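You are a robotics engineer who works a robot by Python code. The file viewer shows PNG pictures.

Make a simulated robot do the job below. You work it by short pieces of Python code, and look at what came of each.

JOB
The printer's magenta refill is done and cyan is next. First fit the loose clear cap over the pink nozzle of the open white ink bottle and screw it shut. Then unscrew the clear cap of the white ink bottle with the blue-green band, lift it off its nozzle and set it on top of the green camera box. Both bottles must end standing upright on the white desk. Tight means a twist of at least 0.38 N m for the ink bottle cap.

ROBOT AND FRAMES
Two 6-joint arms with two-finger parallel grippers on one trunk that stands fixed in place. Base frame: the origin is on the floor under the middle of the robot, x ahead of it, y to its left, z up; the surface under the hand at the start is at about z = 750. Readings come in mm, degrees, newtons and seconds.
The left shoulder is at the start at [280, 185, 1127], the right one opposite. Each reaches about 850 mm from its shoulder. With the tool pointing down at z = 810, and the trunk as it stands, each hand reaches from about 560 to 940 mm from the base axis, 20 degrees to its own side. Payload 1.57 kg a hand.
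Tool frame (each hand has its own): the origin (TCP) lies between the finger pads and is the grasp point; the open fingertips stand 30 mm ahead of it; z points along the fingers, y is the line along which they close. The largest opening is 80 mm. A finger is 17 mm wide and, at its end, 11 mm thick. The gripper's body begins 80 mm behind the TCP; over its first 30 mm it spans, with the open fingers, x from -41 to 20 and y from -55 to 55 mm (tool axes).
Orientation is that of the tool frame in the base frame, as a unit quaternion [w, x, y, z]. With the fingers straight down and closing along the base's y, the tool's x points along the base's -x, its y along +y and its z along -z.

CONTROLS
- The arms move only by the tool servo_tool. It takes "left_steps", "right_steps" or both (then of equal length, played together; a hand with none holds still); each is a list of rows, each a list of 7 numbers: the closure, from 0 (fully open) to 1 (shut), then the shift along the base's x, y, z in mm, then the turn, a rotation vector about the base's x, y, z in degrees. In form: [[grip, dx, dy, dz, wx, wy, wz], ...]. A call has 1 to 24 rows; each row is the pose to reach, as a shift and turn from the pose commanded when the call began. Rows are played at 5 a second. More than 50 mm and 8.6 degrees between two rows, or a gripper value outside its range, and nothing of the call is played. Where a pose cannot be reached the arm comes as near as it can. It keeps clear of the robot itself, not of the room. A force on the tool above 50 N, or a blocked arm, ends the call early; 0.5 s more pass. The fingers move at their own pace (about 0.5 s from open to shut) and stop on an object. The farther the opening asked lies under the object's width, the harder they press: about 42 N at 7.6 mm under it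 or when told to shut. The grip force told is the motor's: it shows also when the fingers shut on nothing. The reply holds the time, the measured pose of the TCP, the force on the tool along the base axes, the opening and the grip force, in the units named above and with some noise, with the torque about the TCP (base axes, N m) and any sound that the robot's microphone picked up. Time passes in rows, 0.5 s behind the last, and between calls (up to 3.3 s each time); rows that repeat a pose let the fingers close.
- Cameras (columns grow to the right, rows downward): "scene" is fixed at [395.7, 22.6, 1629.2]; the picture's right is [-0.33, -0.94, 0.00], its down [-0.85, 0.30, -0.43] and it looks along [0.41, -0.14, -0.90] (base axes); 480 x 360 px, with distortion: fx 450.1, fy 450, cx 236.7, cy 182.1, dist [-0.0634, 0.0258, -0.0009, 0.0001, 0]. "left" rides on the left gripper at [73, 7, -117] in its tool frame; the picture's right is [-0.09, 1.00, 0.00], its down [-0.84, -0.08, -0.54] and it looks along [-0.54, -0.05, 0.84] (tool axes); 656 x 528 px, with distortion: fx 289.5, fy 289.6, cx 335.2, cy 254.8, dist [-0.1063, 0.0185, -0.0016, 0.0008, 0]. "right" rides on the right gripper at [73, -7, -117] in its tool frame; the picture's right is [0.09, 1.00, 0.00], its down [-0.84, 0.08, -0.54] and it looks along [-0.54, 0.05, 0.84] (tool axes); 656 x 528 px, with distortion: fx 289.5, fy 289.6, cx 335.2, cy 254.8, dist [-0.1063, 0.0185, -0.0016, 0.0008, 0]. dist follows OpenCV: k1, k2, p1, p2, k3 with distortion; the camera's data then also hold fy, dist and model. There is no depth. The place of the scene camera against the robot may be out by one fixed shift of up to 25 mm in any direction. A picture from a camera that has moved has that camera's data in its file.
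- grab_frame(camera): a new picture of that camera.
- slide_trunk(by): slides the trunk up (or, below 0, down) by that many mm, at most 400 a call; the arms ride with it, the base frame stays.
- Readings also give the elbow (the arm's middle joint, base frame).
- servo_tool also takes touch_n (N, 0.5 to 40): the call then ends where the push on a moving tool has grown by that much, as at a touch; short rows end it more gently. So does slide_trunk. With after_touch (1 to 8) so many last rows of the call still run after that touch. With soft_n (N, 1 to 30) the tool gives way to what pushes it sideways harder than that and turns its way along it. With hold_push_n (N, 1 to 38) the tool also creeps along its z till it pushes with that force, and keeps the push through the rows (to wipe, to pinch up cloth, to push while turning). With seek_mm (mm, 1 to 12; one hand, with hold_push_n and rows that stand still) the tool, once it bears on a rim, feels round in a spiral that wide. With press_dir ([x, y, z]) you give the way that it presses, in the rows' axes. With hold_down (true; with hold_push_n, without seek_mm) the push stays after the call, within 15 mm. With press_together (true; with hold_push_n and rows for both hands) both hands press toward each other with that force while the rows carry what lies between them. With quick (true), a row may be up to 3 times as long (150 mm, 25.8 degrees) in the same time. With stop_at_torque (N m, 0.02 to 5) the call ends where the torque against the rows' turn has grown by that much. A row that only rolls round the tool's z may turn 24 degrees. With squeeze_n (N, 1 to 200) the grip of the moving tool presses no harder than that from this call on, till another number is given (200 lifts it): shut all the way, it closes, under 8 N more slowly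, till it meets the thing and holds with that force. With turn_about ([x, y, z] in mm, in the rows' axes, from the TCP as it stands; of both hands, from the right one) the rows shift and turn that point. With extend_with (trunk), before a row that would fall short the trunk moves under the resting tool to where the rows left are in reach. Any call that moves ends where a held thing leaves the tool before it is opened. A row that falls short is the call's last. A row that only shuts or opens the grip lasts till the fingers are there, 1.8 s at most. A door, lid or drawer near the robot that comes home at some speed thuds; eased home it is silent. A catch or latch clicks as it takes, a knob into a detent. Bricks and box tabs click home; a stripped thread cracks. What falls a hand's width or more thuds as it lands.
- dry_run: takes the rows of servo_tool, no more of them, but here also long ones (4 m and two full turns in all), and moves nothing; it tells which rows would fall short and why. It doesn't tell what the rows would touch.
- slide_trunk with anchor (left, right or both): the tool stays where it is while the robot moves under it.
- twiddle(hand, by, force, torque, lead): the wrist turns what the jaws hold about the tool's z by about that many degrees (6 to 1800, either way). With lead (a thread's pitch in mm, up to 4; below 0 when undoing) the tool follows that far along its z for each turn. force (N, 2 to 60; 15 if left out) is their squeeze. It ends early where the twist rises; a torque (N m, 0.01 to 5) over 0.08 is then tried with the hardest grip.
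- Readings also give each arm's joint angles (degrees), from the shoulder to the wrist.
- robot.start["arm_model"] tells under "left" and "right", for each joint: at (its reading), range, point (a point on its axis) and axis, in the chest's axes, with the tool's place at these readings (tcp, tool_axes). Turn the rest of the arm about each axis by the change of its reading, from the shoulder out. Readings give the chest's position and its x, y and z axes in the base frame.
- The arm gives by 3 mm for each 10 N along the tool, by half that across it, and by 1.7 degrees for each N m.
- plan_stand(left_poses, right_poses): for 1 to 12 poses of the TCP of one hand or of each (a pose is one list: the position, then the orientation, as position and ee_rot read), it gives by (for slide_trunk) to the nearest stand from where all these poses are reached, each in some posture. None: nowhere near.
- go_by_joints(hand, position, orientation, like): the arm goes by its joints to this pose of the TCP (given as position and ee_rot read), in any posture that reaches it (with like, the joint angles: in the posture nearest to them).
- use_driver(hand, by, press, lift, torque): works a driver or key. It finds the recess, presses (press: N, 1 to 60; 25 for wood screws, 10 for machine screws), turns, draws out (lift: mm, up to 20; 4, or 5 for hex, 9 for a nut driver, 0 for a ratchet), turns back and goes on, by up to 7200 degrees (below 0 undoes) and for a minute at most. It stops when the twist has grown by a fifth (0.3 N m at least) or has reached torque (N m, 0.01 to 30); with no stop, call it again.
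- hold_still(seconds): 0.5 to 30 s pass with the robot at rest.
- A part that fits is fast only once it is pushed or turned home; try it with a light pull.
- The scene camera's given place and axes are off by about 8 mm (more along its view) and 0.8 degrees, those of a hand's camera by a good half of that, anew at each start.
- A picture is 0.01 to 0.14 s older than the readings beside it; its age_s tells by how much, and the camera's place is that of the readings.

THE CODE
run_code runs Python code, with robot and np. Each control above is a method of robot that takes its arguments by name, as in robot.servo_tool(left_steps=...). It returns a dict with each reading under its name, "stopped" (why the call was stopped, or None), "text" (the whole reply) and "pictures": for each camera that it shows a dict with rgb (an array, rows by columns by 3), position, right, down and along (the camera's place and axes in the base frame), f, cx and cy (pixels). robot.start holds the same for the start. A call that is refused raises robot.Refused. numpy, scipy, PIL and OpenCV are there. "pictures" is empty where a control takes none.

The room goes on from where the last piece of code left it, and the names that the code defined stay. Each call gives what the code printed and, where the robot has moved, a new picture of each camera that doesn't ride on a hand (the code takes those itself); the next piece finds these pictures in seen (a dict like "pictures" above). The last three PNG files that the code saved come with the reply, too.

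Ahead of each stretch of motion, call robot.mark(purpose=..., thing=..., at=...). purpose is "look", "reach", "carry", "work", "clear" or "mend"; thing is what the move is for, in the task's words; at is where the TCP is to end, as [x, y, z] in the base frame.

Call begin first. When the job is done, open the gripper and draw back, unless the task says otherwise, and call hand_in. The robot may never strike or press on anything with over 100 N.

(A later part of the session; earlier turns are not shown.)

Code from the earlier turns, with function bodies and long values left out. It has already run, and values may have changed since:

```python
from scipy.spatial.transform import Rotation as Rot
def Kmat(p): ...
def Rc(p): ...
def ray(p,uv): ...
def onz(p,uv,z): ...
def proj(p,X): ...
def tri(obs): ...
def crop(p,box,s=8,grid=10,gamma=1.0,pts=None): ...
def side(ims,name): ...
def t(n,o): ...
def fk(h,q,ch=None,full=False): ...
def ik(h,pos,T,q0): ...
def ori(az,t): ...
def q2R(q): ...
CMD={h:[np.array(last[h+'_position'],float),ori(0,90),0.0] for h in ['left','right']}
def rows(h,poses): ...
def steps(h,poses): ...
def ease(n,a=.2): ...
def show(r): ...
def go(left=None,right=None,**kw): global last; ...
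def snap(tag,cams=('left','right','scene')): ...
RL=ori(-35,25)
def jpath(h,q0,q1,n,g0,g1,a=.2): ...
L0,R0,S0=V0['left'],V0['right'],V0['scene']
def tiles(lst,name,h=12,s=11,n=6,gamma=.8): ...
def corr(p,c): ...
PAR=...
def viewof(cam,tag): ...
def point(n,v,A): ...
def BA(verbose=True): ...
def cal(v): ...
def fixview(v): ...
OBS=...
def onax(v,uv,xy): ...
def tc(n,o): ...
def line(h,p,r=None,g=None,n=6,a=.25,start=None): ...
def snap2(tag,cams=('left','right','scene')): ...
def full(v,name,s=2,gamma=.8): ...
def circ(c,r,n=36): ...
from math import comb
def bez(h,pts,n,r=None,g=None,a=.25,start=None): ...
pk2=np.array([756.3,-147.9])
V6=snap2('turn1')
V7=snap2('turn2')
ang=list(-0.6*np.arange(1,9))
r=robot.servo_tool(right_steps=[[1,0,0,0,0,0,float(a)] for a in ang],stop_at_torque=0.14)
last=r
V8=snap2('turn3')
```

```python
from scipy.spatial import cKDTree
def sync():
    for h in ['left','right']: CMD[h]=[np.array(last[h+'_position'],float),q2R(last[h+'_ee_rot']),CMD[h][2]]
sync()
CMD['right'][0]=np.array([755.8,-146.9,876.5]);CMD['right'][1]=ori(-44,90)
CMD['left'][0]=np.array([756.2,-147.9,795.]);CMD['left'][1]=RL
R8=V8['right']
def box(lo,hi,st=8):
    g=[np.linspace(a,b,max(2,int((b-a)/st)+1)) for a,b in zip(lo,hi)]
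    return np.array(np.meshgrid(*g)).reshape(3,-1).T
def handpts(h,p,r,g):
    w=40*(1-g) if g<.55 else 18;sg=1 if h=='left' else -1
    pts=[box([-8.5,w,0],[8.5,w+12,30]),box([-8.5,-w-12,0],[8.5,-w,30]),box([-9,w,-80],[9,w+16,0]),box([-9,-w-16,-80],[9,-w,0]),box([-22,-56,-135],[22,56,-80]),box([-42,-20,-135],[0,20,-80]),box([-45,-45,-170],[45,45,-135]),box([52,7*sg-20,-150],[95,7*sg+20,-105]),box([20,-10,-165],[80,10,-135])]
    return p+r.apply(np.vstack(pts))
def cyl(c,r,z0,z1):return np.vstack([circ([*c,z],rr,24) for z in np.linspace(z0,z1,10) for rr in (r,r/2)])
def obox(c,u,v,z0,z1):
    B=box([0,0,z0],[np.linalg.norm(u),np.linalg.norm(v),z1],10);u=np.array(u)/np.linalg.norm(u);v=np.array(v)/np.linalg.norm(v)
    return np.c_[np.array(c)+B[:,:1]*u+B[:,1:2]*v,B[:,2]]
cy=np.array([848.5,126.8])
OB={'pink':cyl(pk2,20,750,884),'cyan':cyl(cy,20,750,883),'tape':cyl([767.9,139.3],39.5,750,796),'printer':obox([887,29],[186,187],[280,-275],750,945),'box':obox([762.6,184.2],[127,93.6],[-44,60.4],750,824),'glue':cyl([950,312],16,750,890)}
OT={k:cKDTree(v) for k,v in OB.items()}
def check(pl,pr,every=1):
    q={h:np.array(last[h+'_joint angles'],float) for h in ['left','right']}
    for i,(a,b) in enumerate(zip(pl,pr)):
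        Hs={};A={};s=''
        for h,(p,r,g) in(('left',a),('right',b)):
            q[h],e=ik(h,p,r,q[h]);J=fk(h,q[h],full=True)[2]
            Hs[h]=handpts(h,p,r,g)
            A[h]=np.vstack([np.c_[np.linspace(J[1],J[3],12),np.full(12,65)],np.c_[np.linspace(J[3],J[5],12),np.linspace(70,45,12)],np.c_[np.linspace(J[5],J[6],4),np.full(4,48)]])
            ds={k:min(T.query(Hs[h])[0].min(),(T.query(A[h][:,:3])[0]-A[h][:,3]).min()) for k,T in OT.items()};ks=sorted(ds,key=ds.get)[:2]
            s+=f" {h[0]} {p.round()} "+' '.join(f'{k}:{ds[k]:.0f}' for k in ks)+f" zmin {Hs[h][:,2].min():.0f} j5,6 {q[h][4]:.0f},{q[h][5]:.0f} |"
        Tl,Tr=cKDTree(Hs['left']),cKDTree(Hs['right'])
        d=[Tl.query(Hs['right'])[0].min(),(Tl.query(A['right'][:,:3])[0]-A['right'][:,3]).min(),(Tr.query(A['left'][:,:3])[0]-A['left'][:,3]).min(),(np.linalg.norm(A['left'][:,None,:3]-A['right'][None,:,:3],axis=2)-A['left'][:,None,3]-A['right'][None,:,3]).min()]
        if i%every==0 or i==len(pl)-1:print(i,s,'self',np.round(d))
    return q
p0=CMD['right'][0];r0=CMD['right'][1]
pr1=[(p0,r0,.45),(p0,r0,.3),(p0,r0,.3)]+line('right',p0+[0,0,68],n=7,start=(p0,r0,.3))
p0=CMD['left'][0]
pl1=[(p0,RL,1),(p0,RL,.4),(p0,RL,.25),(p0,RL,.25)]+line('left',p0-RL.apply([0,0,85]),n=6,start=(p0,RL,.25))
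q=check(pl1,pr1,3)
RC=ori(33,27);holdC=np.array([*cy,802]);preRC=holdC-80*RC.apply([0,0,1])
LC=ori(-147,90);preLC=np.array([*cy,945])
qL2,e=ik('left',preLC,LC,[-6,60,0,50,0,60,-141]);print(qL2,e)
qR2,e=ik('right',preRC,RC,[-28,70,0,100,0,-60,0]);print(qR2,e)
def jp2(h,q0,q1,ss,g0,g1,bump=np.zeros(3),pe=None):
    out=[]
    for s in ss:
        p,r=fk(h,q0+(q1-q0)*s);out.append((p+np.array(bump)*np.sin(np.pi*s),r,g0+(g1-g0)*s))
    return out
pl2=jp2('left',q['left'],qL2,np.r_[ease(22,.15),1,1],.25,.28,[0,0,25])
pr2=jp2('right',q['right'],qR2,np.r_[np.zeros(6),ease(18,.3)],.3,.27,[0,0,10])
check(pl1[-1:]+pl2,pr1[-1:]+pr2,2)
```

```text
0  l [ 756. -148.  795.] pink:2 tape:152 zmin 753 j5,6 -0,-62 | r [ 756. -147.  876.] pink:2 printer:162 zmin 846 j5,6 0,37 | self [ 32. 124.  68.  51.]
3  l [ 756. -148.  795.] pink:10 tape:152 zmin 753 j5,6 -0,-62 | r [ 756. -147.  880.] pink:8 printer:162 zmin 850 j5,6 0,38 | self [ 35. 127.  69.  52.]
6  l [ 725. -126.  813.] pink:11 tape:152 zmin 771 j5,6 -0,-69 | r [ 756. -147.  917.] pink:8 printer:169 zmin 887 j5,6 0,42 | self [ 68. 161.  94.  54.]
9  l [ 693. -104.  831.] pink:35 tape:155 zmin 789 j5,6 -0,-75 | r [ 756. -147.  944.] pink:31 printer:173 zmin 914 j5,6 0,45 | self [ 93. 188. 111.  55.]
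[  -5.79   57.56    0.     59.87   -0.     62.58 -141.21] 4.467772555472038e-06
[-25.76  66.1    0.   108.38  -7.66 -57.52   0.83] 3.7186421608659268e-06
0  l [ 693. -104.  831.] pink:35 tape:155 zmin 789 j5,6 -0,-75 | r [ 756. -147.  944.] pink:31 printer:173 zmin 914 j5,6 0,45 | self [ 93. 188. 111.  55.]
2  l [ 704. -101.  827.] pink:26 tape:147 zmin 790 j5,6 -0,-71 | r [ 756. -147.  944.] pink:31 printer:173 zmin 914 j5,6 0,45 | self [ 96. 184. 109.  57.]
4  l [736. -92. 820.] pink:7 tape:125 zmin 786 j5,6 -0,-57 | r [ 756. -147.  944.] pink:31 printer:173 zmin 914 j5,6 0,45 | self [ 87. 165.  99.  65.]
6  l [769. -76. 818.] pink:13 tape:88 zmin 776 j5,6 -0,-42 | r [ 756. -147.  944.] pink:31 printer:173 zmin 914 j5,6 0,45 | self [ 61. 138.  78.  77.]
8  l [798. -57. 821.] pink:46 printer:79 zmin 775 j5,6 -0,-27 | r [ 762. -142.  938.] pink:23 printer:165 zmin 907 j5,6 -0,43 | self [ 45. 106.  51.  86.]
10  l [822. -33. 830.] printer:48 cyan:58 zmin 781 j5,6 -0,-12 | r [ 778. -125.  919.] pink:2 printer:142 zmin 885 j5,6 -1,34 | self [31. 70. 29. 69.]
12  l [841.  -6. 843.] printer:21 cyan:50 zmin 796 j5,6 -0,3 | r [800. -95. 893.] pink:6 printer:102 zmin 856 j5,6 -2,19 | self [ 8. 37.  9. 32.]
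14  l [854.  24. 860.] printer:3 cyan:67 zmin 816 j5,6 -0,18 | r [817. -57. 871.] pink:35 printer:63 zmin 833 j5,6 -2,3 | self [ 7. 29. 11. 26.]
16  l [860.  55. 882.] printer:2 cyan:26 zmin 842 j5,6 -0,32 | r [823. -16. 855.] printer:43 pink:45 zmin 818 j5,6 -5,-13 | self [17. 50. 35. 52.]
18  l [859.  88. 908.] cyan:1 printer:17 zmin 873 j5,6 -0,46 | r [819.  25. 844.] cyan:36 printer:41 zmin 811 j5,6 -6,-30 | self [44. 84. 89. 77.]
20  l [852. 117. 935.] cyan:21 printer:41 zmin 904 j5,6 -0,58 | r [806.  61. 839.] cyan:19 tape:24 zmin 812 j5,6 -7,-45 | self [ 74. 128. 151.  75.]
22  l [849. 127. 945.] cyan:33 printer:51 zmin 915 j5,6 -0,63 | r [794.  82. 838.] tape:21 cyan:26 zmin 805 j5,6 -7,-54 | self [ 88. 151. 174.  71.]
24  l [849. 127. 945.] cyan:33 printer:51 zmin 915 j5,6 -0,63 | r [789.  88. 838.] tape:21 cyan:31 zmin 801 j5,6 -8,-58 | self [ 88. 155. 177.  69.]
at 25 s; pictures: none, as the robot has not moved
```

```python
SH={'left':np.array([280,184.4]),'right':np.array([280,-185.6])}
def sm(s,a,b):
    x=np.clip((s-a)/(b-a),0,1);return .5*x+.5*(3*x*x-2*x**3)
def bezpts(C,ss):
    C=np.array(C,float);d=len(C)-1
    tt=np.linspace(0,1,400);B=sum(comb(d,i)*((tt**i*(1-tt)**(d-i))[:,None])*C[i] for i in range(d+1))
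    sl=np.r_[0,np.cumsum(np.linalg.norm(np.diff(B,axis=0),axis=1))];sl/=sl[-1]
    return [np.array([np.interp(s,sl,B[:,k]) for k in range(3)]) for s in ss]
def paz(h,p):return np.degrees(np.arctan2(*(p[:2]-SH[h])[::-1]))
def swap(h,C,ss,t0,t1,roll0,roll1,off0,off1,g0,g1,tw=(0,1),rw=(0,1)):
    out=[]
    for s,p in zip(ss,bezpts(C,ss)):
        az=paz(h,p)+off0*(1-sm(s,0,.3))+off1*sm(s,.7,1)
        r=ori(az,t0+(t1-t0)*np.clip((s-tw[0])/(tw[1]-tw[0]),0,1))*Rot.from_euler('z',roll0+(roll1-roll0)*np.clip((s-rw[0])/(rw[1]-rw[0]),0,1),degrees=True)
        out.append((p,r,g0+(g1-g0)*s))
    return out
pa=pl1[-1][0];pb=pr1[-1][0]
pl2=swap('left',[pa,[660,-60,880],[720,120,1000],[848,127,1005],preLC],np.r_[ease(22,.12),1,1],25,90,0,147+paz('left',preLC),-35-paz('left',pa),0,.25,.28)
pr2=swap('right',[pb,[725,-130,975],[700,10,900],preRC],np.r_[np.zeros(5),ease(19,.3)],90,27,44+paz('right',pb),0,0,33-paz('right',preRC),.3,.27)
print(np.degrees((pl2[-1][1]*LC.inv()).magnitude()),np.degrees((pr2[-1][1]*RC.inv()).magnitude()))
check(pl1[-1:]+pl2,pr1[-1:]+pr2,2)
for ps in (pl1[-1:]+pl2,pr1[-1:]+pr2):print(max(np.linalg.norm(a[0]-b[0]) for a,b in zip(ps,ps[1:])),max(np.degrees((a[1]*b[1].inv()).magnitude()) for a,b in zip(ps,ps[1:])))
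```

```text
9.179857574170916e-15 0.0
0  l [ 693. -104.  831.] pink:35 tape:155 zmin 789 j5,6 -0,-75 | r [ 756. -147.  944.] pink:31 printer:173 zmin 914 j5,6 0,45 | self [ 93. 188. 111.  55.]
2  l [688. -94. 841.] pink:43 tape:156 zmin 804 j5,6 -0,-73 | r [ 756. -147.  944.] pink:31 printer:173 zmin 914 j5,6 0,45 | self [ 92. 181. 120.  54.]
4  l [685. -66. 865.] pink:60 tape:157 zmin 830 j5,6 -0,-63 | r [ 756. -147.  944.] pink:31 printer:173 zmin 914 j5,6 0,45 | self [ 86. 163. 120.  65.]
6  l [690. -37. 888.] pink:82 tape:148 zmin 846 j5,6 -0,-50 | r [ 755. -146.  946.] pink:33 printer:174 zmin 915 j5,6 0,45 | self [ 91. 148. 105.  87.]
8  l [700.  -7. 910.] pink:109 cyan:137 zmin 863 j5,6 0,-35 | r [ 745. -136.  951.] pink:37 printer:173 zmin 919 j5,6 0,39 | self [ 71. 125.  79. 109.]
10  l [714.  22. 931.] cyan:115 printer:122 zmin 882 j5,6 0,-19 | r [ 734. -108.  948.] pink:33 printer:161 zmin 913 j5,6 0,27 | self [55. 84. 58. 93.]
12  l [732.  50. 949.] cyan:98 printer:105 zmin 902 j5,6 0,-2 | r [728. -69. 934.] pink:31 printer:143 zmin 895 j5,6 0,10 | self [36. 57. 48. 58.]
14  l [755.  76. 965.] cyan:85 printer:90 zmin 921 j5,6 -0,13 | r [729. -30. 915.] pink:62 cyan:130 zmin 876 j5,6 -0,-7 | self [40. 60. 57. 64.]
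16  l [783.  99. 976.] cyan:76 printer:78 zmin 936 j5,6 -0,29 | r [737.   7. 894.] pink:91 tape:92 zmin 857 j5,6 -0,-24 | self [66. 86. 87. 94.]
18  l [816. 118. 978.] cyan:68 printer:68 zmin 942 j5,6 -0,45 | r [752.  42. 872.] tape:57 cyan:72 zmin 839 j5,6 -1,-40 | self [ 87. 127. 141.  82.]
20  l [845. 126. 959.] cyan:46 printer:55 zmin 927 j5,6 -0,59 | r [770.  69. 853.] tape:36 cyan:49 zmin 826 j5,6 -5,-51 | self [ 96. 155. 175.  72.]
22  l [848. 127. 945.] cyan:33 printer:51 zmin 915 j5,6 -0,63 | r [784.  83. 842.] tape:25 cyan:35 zmin 808 j5,6 -7,-56 | self [ 88. 155. 175.  68.]
24  l [848. 127. 945.] cyan:33 printer:51 zmin 915 j5,6 -0,63 | r [789.  88. 838.] tape:21 cyan:31 zmin 801 j5,6 -8,-58 | self [ 88. 155. 177.  69.]
19.086448463879112 7.4043779517734825
21.660367921921654 7.6846925388258
at 25 s; pictures: none, as the robot has not moved
```

```python
robot.mark(purpose='clear',thing='capped magenta ink bottle',at=list(map(float,pr1[-1][0])))
r=go(left=pl1,right=pr1)
V9=snap2('rel')
side([crop(V9['left'],(280,90,410,330),4,20),crop(V9['right'],(230,110,440,320),4,20,gamma=.7)],'a.png')
print(robot.dry_run(left_steps=rows('left',pl2),right_steps=rows('right',pr2))['text'])
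for h in CMD:print(h,V9[h]['tcp']-CMD[h][0],np.degrees((V9[h]['rot']*CMD[h][1].inv()).as_rotvec()))
```

```text
t 28.5 stopped None
left [694.1, -103.6, 831.1] [0.508, 0.257, 0.806, -0.163] F [-0.1, 0.0, -1.0] M [-0.02, 0.02, -0.04] gap 60.0 0.1 q [-34.6, 67.3, 0.0, 122.9, -0.8, -74.7, -0.2]
right [757.1, -147.6, 943.5] [0.002, 0.36, 0.933, -0.002] F [-0.9, 0.3, 0.4] M [0.01, 0.0, 0.01] gap 56.4 0.1 q [-4.6, 41.7, 0.0, 92.8, -0.4, 45.3, 47.0]
left joints allow a turn about the tool's z of [170.0, -170.0]
right joints allow a turn about the tool's z of [120.0, -220.0]
left rel tcp diff [-0.94  1.36 -0.25] [ 0.02 -0.21 -0.02]
right rel tcp diff [ 0.11  0.5  -0.  ] [-0.09 -0.16  0.15]
every row is in reach
left [0.53 0.79 0.05] [ 0.24  0.38 -0.44]
right [ 1.35 -0.45 -1.  ] [-0.35 -0.21  1.88]
at 28 s; pictures: scene, a.png
```

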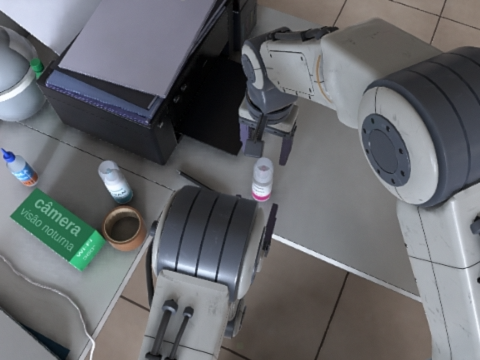

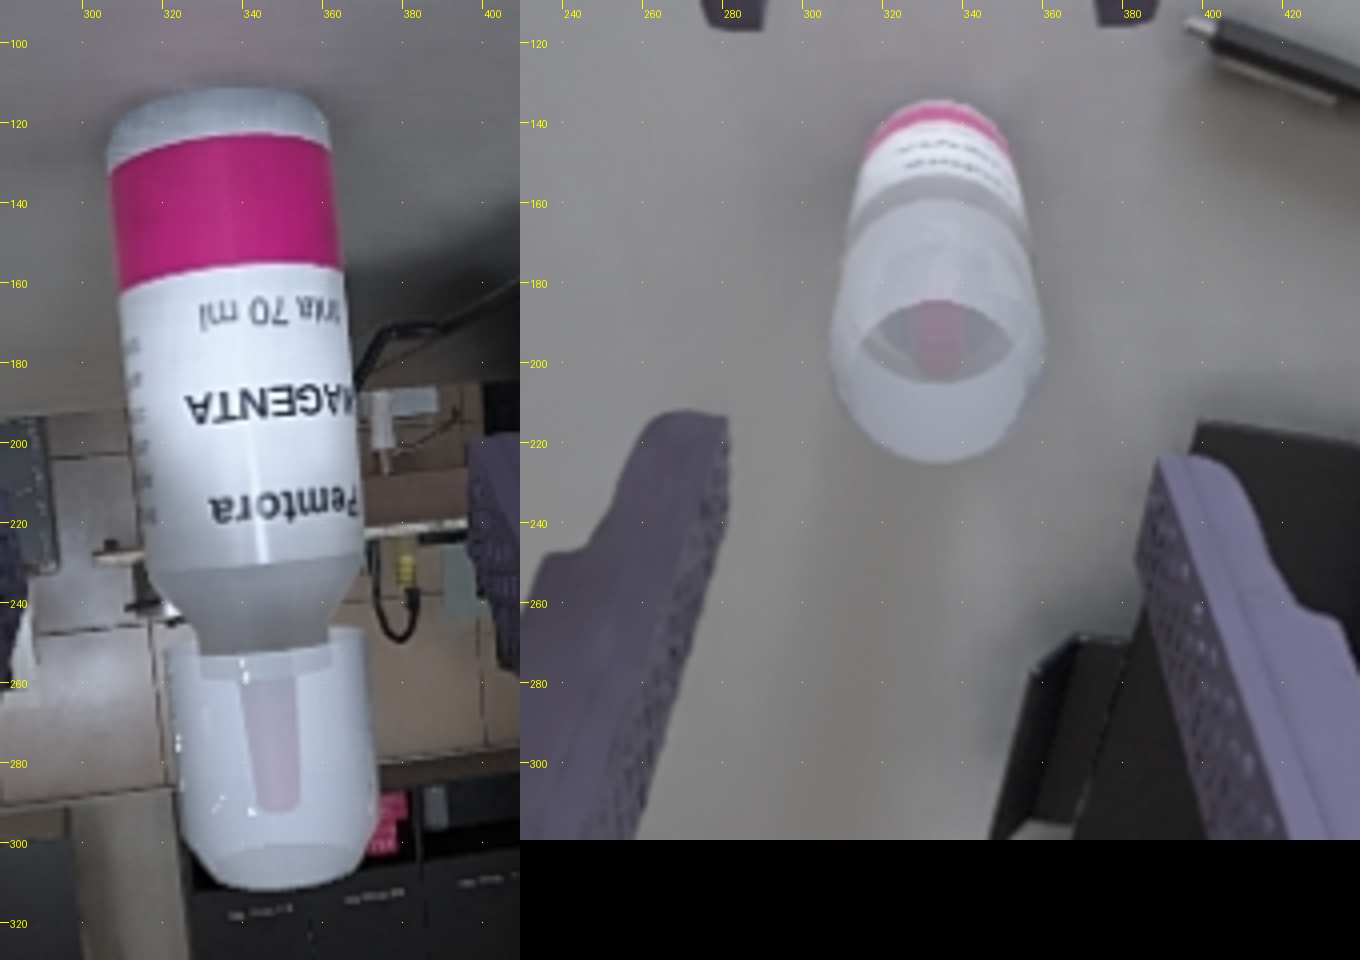

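```python
L9=V9['left']
for uv in [(320.3,251),(370.8,247.3),(349,306),(348.5,291.5),(345.5,257)]:print(uv,onax(L9,uv,pk2))
CMD['right'][1]=V9['right']['rot'];CMD['right'][0]=CMD['right'][0]+[1,-.3,-.5]
CMD['left'][1]=Rot.from_rotvec(np.radians([.15,.25,-.44]))*CMD['left'][1]
robot.mark(purpose='reach',thing='clear cap (left hand) and body (right hand) of the ink bottle with the blue-green band',at=list(map(float,preLC)))
r=go(left=pl2,right=pr2)
V10=snap2('preC')
full(V10['left'],'a.png');full(V10['right'],'b.png')
for h in CMD:print(h,V10[h]['tcp']-CMD[h][0],np.degrees((V10[h]['rot']*CMD[h][1].inv()).as_rotvec()))
```

```text
(320.3, 251) [-17.17 840.57]
(370.8, 247.3) [ 19.53 841.2 ]
(349, 306) [ -0.01 883.96]
(348.5, 291.5) [  0.59 872.77]
(345.5, 257) [  0.68 846.8 ]
t 33.7 stopped None
left [848.8, 126.4, 946.4] [0.002, 0.959, 0.283, -0.001] F [-0.3, -0.1, -0.1] M [0.03, 0.0, -0.01] gap 57.0 0.0 q [-5.8, 57.4, 0.0, 60.1, 0.2, 62.5, -141.4]
right [788.5, 86.9, 839.5] [0.501, -0.241, 0.818, 0.148] F [-0.2, 0.0, -0.1] M [0.03, -0.02, 0.0] gap 59.4 0.0 q [-25.8, 65.9, 0.0, 108.7, -7.2, -57.5, 0.8]
left joints allow a turn about the tool's z of [30.0, -310.0]
right joints allow a turn about the tool's z of [170.0, -170.0]
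left preC tcp diff [1.33 0.99 0.51] [ 0.12 -0.1  -0.08]
right preC tcp diff [ 0.82  2.41 -0.34] [-0.11 -0.05 -0.14]
left [0.96 0.09 1.66] [-0.19 -0.01 -0.16]
right [0.19 0.13 1.01] [-0.03  0.01 -0.22]
at 34 s; pictures: scene, a.png, b.png
```

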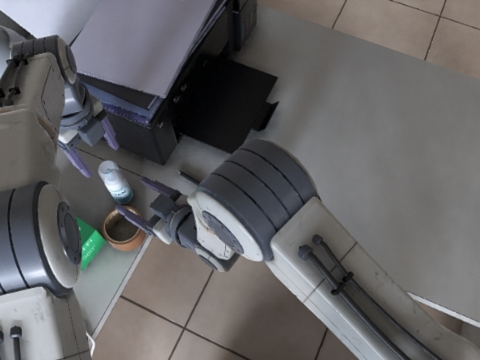

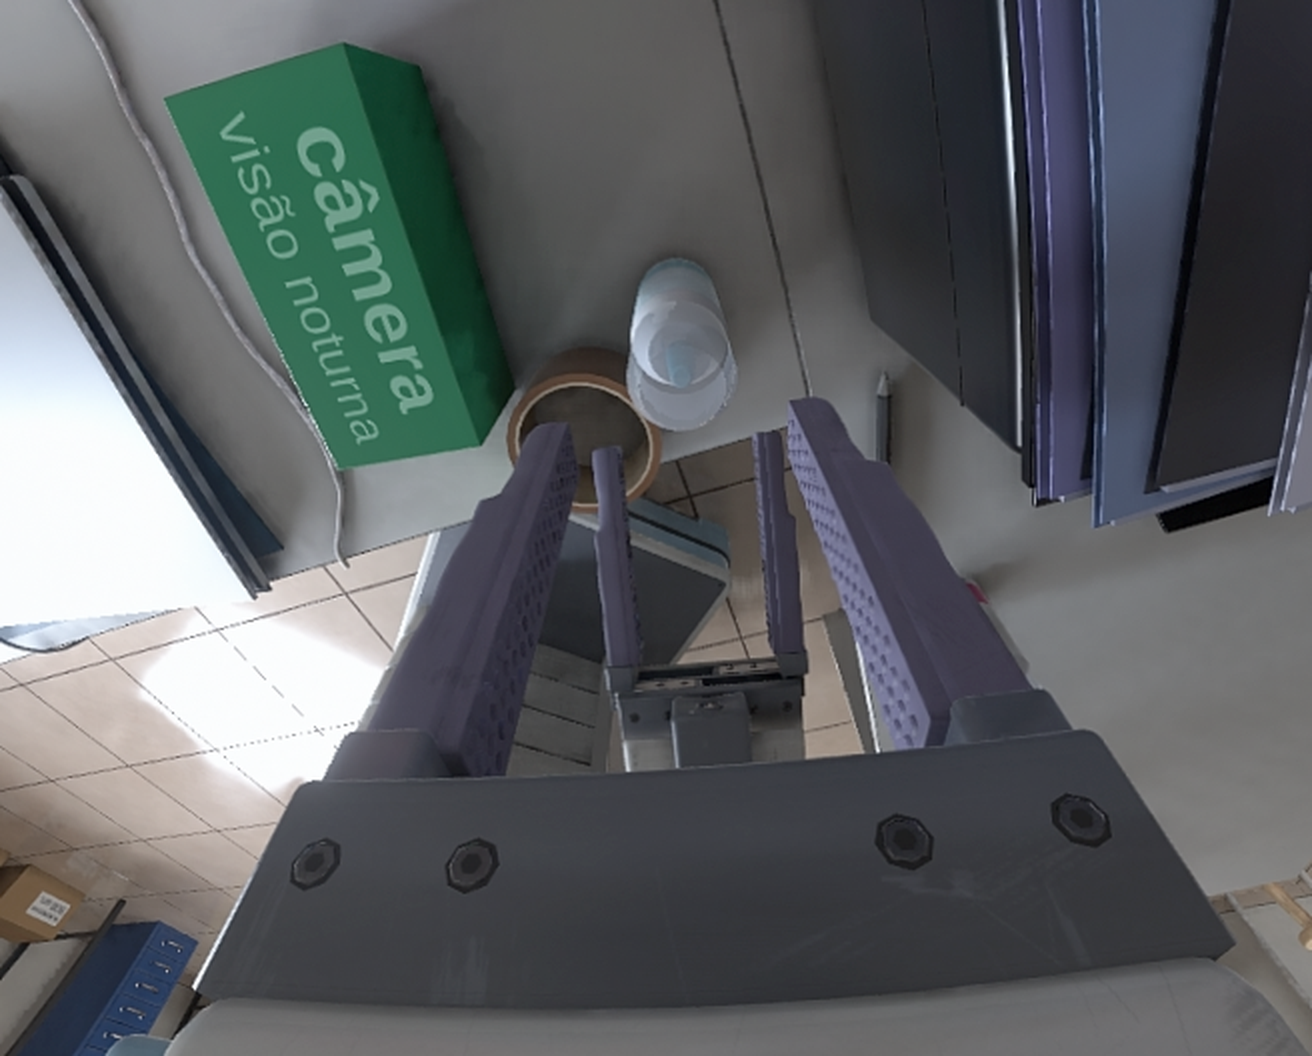

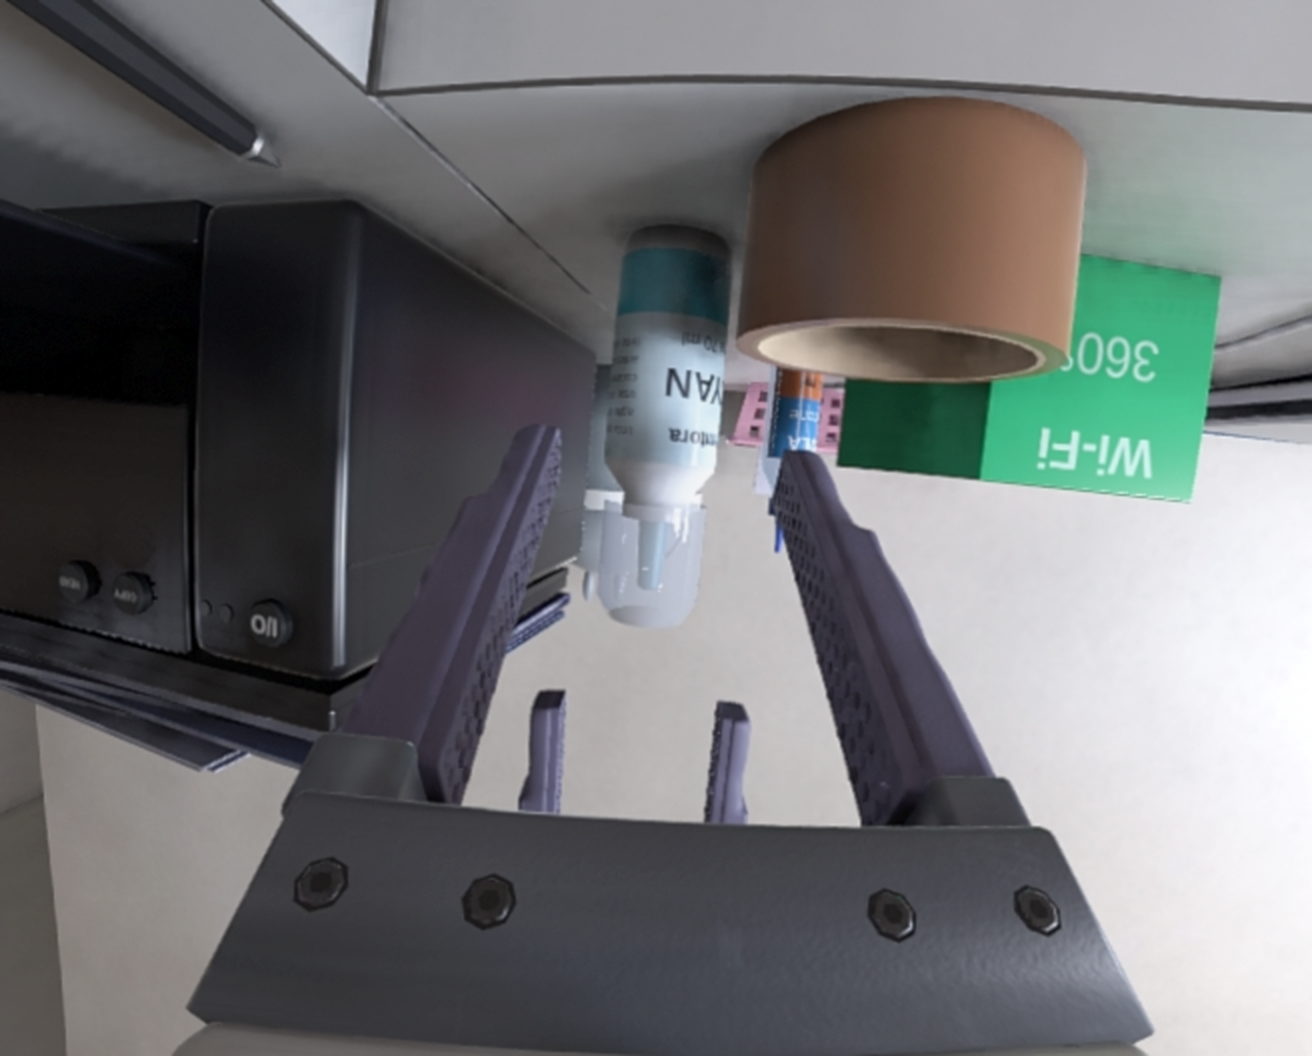

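```python
L10,R10=V10['left'],V10['right']
side([crop(L10,(300,120,380,225),9),crop(R10,(285,105,375,325),5),crop(L9,(305,215,390,320),7)],'a.png')
tiles([('box1',L10,(240.5,222.5)),('box2',L10,(172,20.5)),('box3',L10,(82,49)),('box4',L10,(168.5,233.5)),('box1',R10,(490,239)),('box2',R10,(418,232.5)),('box4',R10,(595,250)),('corner',R10,(186,46))],'b.png',n=4)
side([crop(R10,(285,220,370,325),9),crop(L9,(305,215,390,320),9)],'c.png')
```

```text
at 34 s; pictures: a.png, b.png, c.png
```

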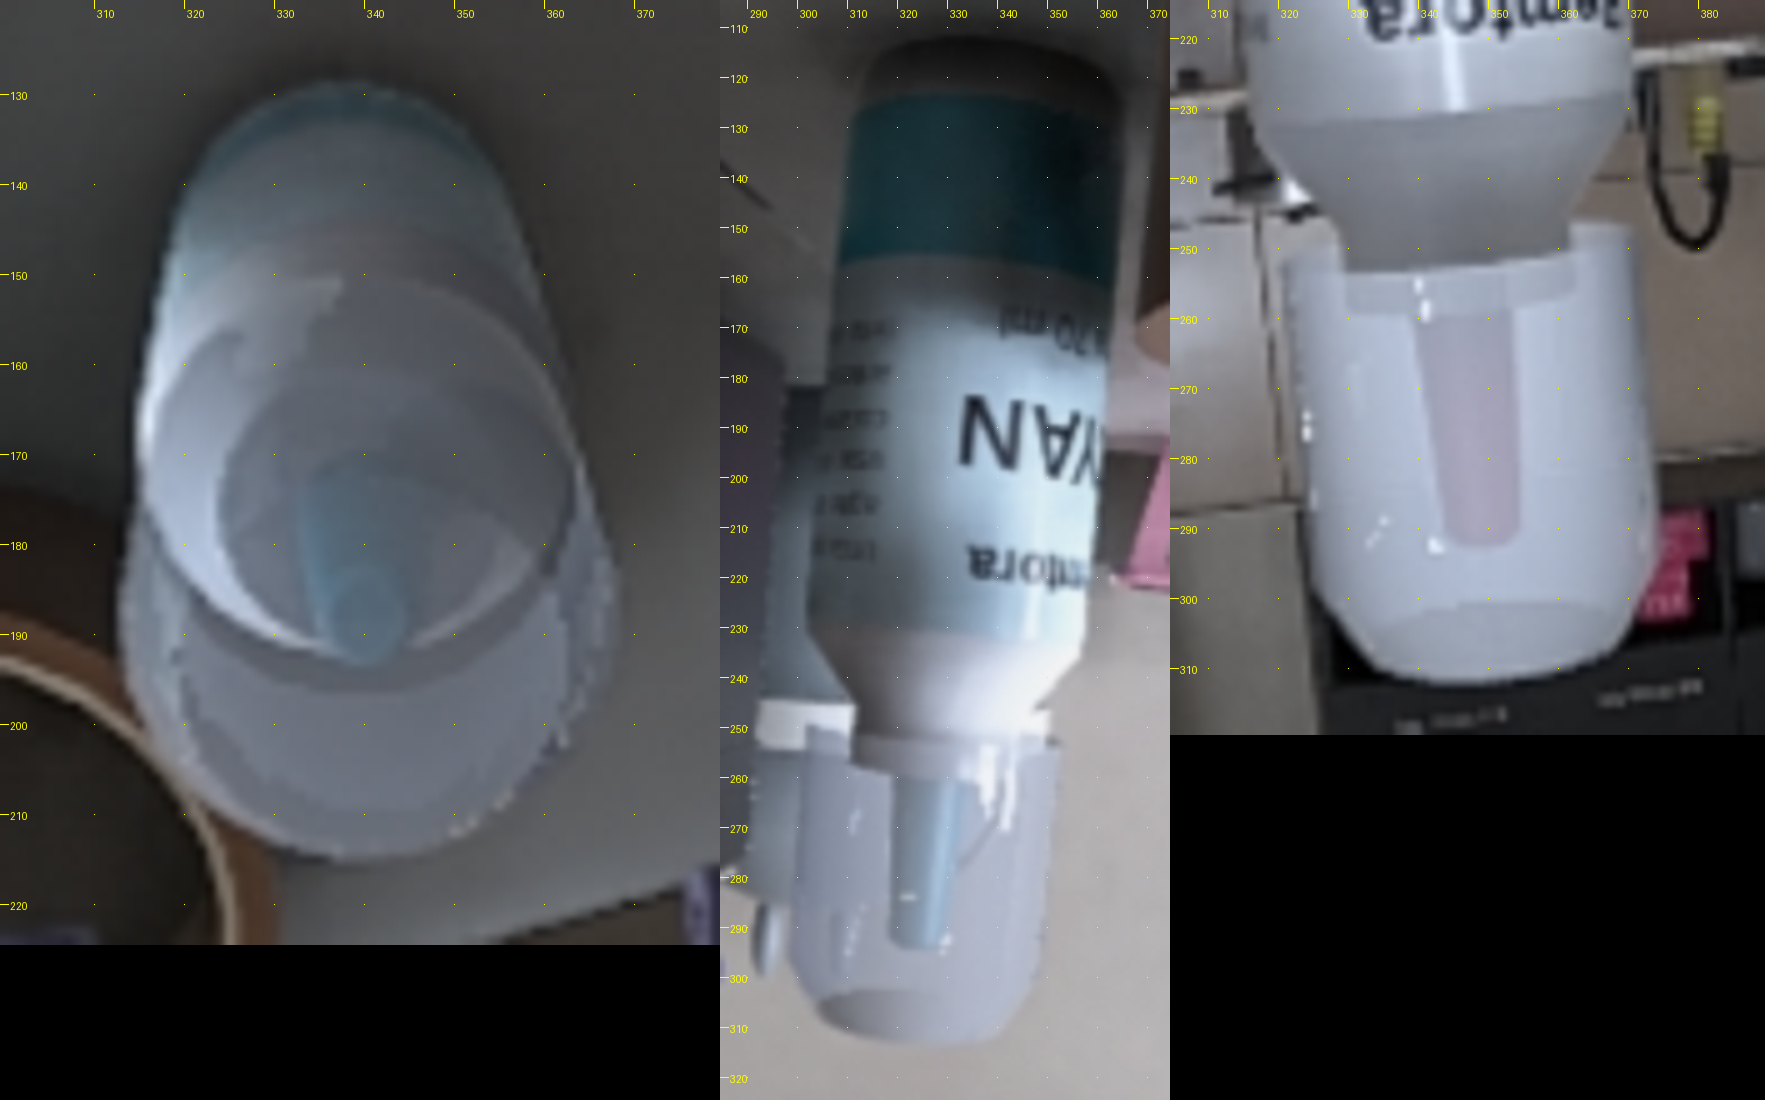

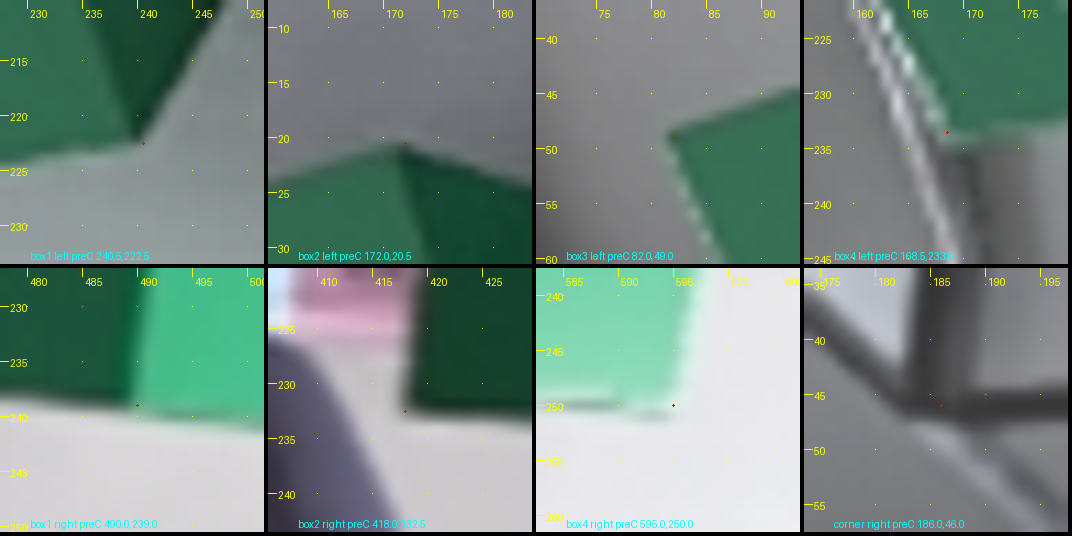

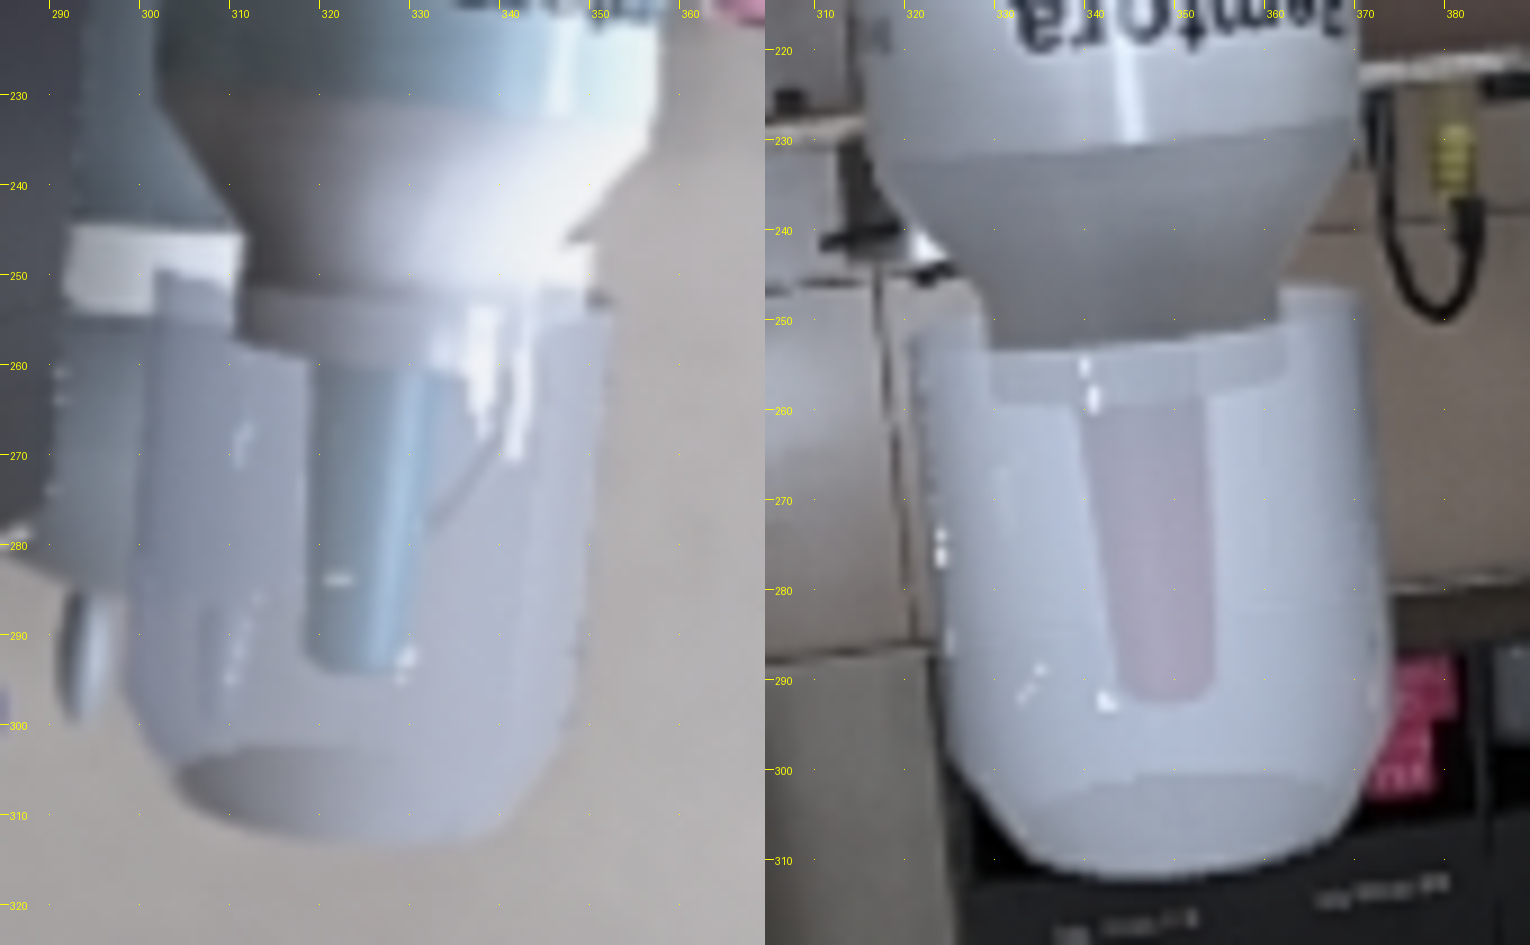

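```python
OBS+=[('box1',L10,(240,222.7),.6),('box2',L10,(171.5,20.5),.7),('box3',L10,(81.2,48.5),.7),('box4',L10,(168,234.5),.7),('box1',R10,(489.5,239.7),.7),('box2',R10,(417.7,233),.7),('box4',R10,(595.3,251.3),.8),('corner',R10,(185,47),2),
('ctip',L10,(340.3,188),.7),('ctip',R10,(324.3,293),.7),('ctop',L10,(340.7,194.7),.9),('ctop',R10,(323,308),.7),('ctop',L0,(350.7,340.5),.8),('ctop',R0,(537,357.5),1),('ctop',S0,(106,166.5),.8)]
BA()
cy=(PAR['ctip'][:2]+PAR['ctop'][:2])/2;print(cy)
for uv in [(308,156),(362.8,161),(302,228),(357.3,232)]:print(onax(R10,uv,cy))
for uv in [(368.5,173),(534,180)]:print('tape',onax(R10,uv,[767.9,139.3]))
```

```text
c_left [-2.31  1.69  5.48 -0.11 -0.17  0.72] +- [0.19 0.56 0.56 0.12 0.09 0.09]
c_right [-1.24 -5.36  2.94 -0.24  0.66 -0.49] +- [0.29 0.58 0.57 0.13 0.1  0.09]
c_scene [-6.59 -7.46 21.59 -0.29 -0.12  1.03] +- [3.36 2.78 2.49 0.18 0.21 0.15]
pink [ 757.1  -147.63  872.24  846.29] +- [0.46 0.49 0.62 0.69]
cap [ 700.5  -246.85  792.16  750.02] +- [0.48 0.58 0.81 0.81]
s1 [ 19.71  33.22 -90.42] +- [1.43 0.89 0.82]
s2 [ 19.6   18.23 -90.38] +- [1.5  0.51 0.84]
fing [ 7.84  0.8  29.16] +- [0.21 0.2  0.69]
tileA [667.31 141.14  -0.65] +- [2.11 1.96 2.04]
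v_leftstart [-0.01  0.09 -0.06 -0.01 -0.05 -0.  ] +- [0.34 0.34 0.34 0.08 0.08 0.08]
v_rightstart [ 0.06 -0.    0.06 -0.06  0.03  0.  ] +- [0.34 0.34 0.35 0.09 0.08 0.08]
tileD [ 349.4  -175.83   -0.03] +- [2.35 2.11 1.99]
box1 [764.42 184.46 822.36] +- [0.56 0.65 0.68]
box2 [891.87 277.04 822.08] +- [0.66 0.91 0.99]
box3 [848.08 336.97 821.75] +- [0.79 1.47 1.69]
box4 [720.77 244.84 822.64] +- [0.66 0.89 0.73]
v_rightpre [ 0.12  0.2  -0.1  -0.05  0.02 -0.  ] +- [0.32 0.34 0.34 0.09 0.08 0.09]
tray [ 845.38 -124.23  771.24] +- [1.07 0.86 1.26]
v_leftpre [ 0.05 -0.23  0.09  0.07  0.01  0.03] +- [0.31 0.35 0.34 0.1  0.08 0.09]
corner [823.87  22.96 750.65] +- [1.03 0.59 0.96]
tileE [348.87 460.21   0.22] +- [2.38 2.81 1.99]
v_leftpreC [-0.17  0.09  0.01 -0.02 -0.04 -0.04] +- [0.34 0.34 0.34 0.09 0.09 0.1 ]
v_rightpreC [-0.07 -0.08 -0.    0.03 -0.02  0.01] +- [0.31 0.33 0.34 0.09 0.08 0.1 ]
ctip [850.44 126.4  872.02] +- [0.72 0.61 0.87]
ctop [849.96 126.12 883.09] +- [0.67 0.57 0.78]
rms 0.4799719599294491
[850.2  126.26]
[-19.69 776.53]
[ 18.65 776.33]
[-19.63 826.51]
[ 19.57 825.79]
tape [-40.72 794.31]
tape [ 38.31 793.84]
at 34 s; pictures: none, as the robot has not moved
```

```python
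robot.mark(purpose='reach',thing='clear cap (left hand) and body (right hand) of the ink bottle with the blue-green band',at=[850.2,126.2,877])
LC2=Rot.from_rotvec(np.radians([.15,0,0]))*LC
pl=line('left',[849.5,126.1,877],LC2,n=7);pr=line('right',[850.1,125.9,802],n=7)
check(pl,pr,6)
pl+=[(pl[-1][0],LC2,pl[-1][2])]+[(pl[-1][0],LC2,1)]*3;pr+=[(pr[-1][0],RC,pr[-1][2])]+[(pr[-1][0],RC,1)]*3
r=go(left=pl,right=pr,squeeze_n=42)
V11=snap2('gripC')
side([crop(V11['left'],(230,130,440,340),4,20,gamma=.8),crop(V11['right'],(220,100,560,420),3,20,gamma=.8)],'a.png')
```

```text
0  l [849. 127. 941.] cyan:30 printer:51 zmin 911 j5,6 -0,62 | r [792.  90. 836.] tape:19 cyan:28 zmin 799 j5,6 -8,-57 | self [ 85. 151. 173.  68.]
6  l [850. 126. 877.] cyan:8 printer:38 zmin 847 j5,6 -0,56 | r [850. 126. 802.] tape:8 cyan:8 zmin 765 j5,6 -8,-45 | self [ 27.  80. 114.  62.]
t 36.7 stopped None
left [849.1, 125.3, 876.9] [-0.002, 0.959, 0.284, 0.004] F [1.3, -0.2, -0.2] M [-0.01, -0.01, 0.0] gap 35.8 42.1 q [-6.1, 64.1, 0.0, 60.3, -0.4, 55.3, -140.7]
right [849.5, 124.1, 802.6] [0.501, -0.241, 0.818, 0.147] F [-0.5, -0.1, 0.5] M [0.01, -0.03, -0.01] gap 37.8 41.9 q [-26.7, 75.9, 0.0, 86.6, -7.6, -45.5, 2.5]
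left_mean force [0.75, -0.28, 0.25]
right_mean force [-0.44, 0.25, 0.55]
left joints allow a turn about the tool's z of [30.0, -310.0]
right joints allow a turn about the tool's z of [170.0, -170.0]
left gripC tcp diff [1.34 1.02 0.53] [-0.17  0.14 -0.1 ]
right gripC tcp diff [-0.23  1.82 -1.31] [-0.09 -0.09  0.02]
at 37 s; pictures: scene, a.png
```

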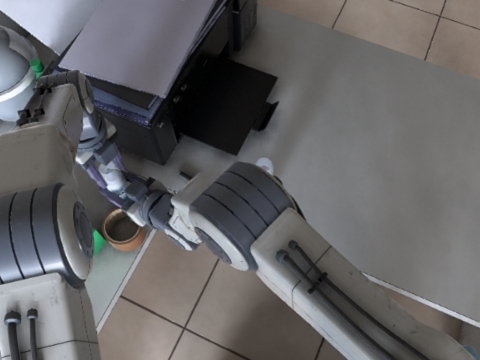

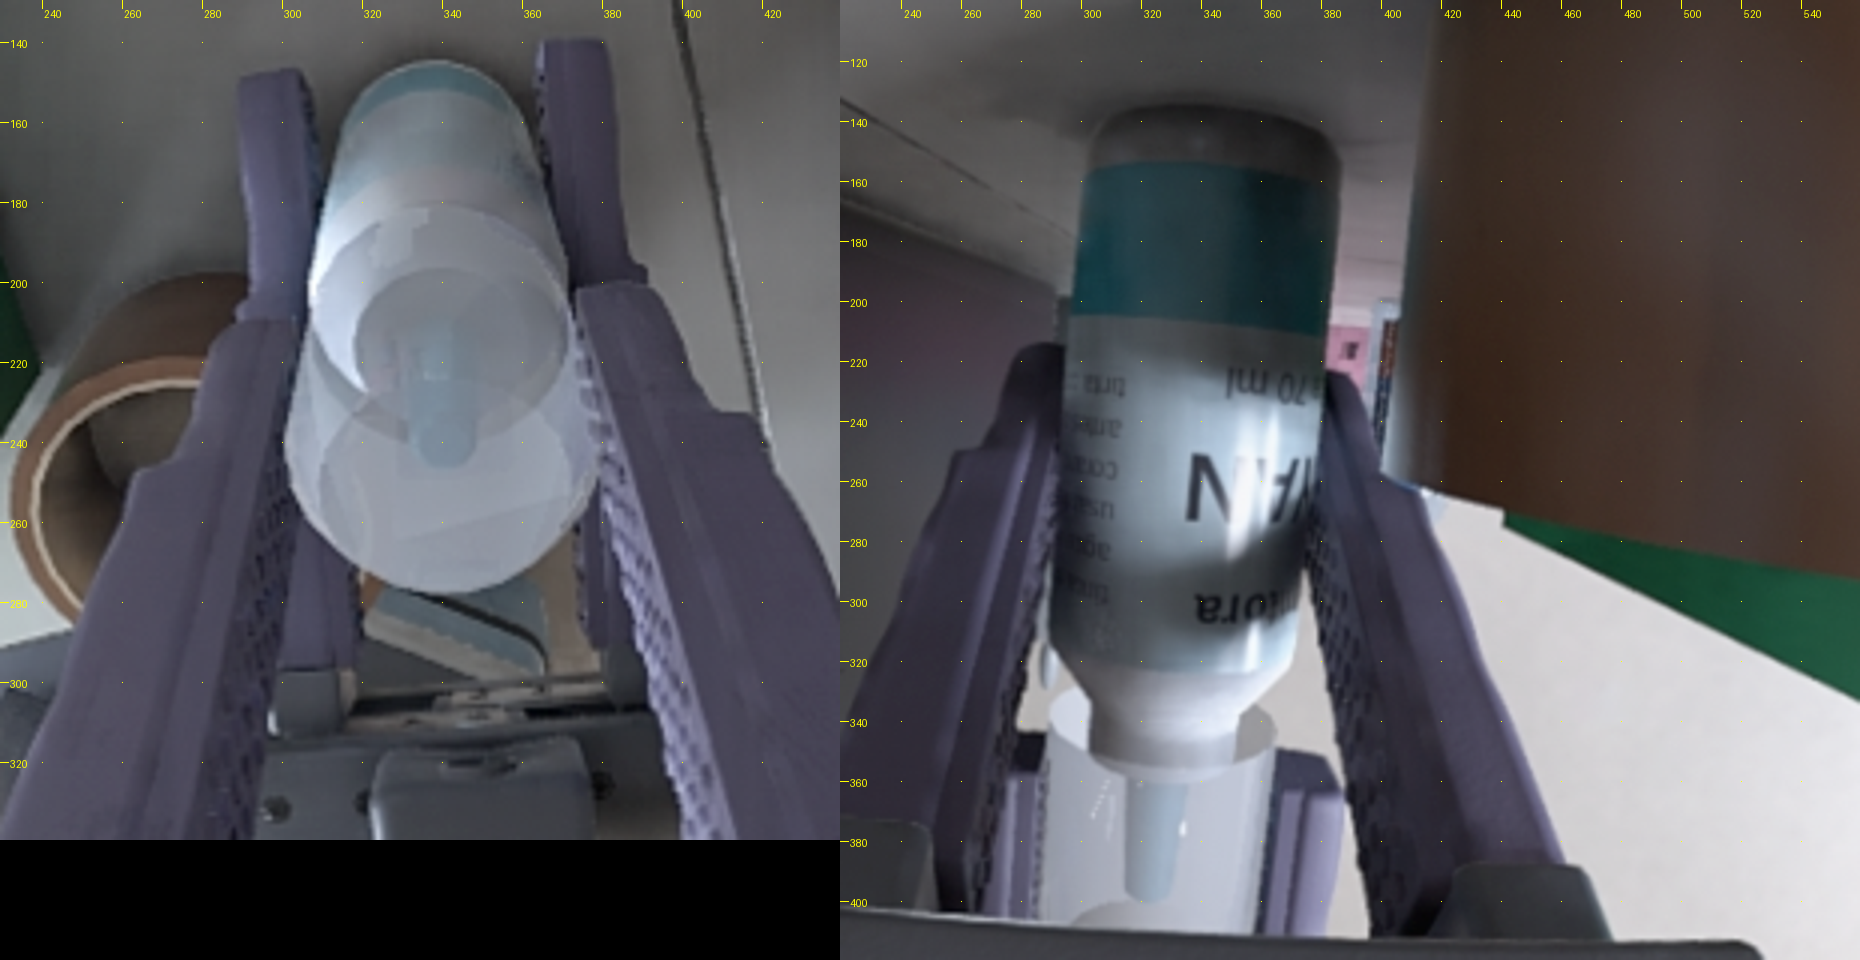

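```python
robot.mark(purpose='work',thing='unscrew the clear cap of the blue-green bottle',at=[849.5,126.1,879])
p0,r0,_=CMD['left'];base=(p0.copy(),r0)
def uns(a):return (base[0]+[0,0,a/360*2.7],Rot.from_euler('z',a,degrees=True)*base[1],1)
r=go(left=[uns(a) for a in [1.5,4,7,11,16,22]])
V12=snap2('un1')
side([crop(V12['left'],(230,130,440,340),4,20,gamma=.8),crop(V12['right'],(220,100,460,420),3,20,gamma=.8)],'a.png')
```

```text
t 38.4 stopped None
left [849.2, 125.8, 877.2] [0.0, 0.889, 0.458, 0.002] F [3.1, -2.0, 0.0] M [0.02, -0.05, -0.1] gap 35.8 42.2 q [-6.0, 64.1, 0.0, 60.3, -0.2, 55.3, -119.3]
right [849.6, 124.4, 802.7] [0.501, -0.244, 0.818, 0.147] F [-0.8, 2.1, 0.8] M [-0.14, -0.1, 0.1] gap 37.8 41.9 q [-26.7, 75.9, 0.0, 86.5, -7.7, -45.5, 2.3]
left joints allow a turn about the tool's z of [50.0, -290.0]
left un1 tcp diff [1.73 1.19 2.  ] [-0.1  -0.03  0.14]
right un1 tcp diff [ 0.07  2.38 -0.47] [ 0.04 -0.2   0.07]
at 38 s; pictures: scene, a.png
```

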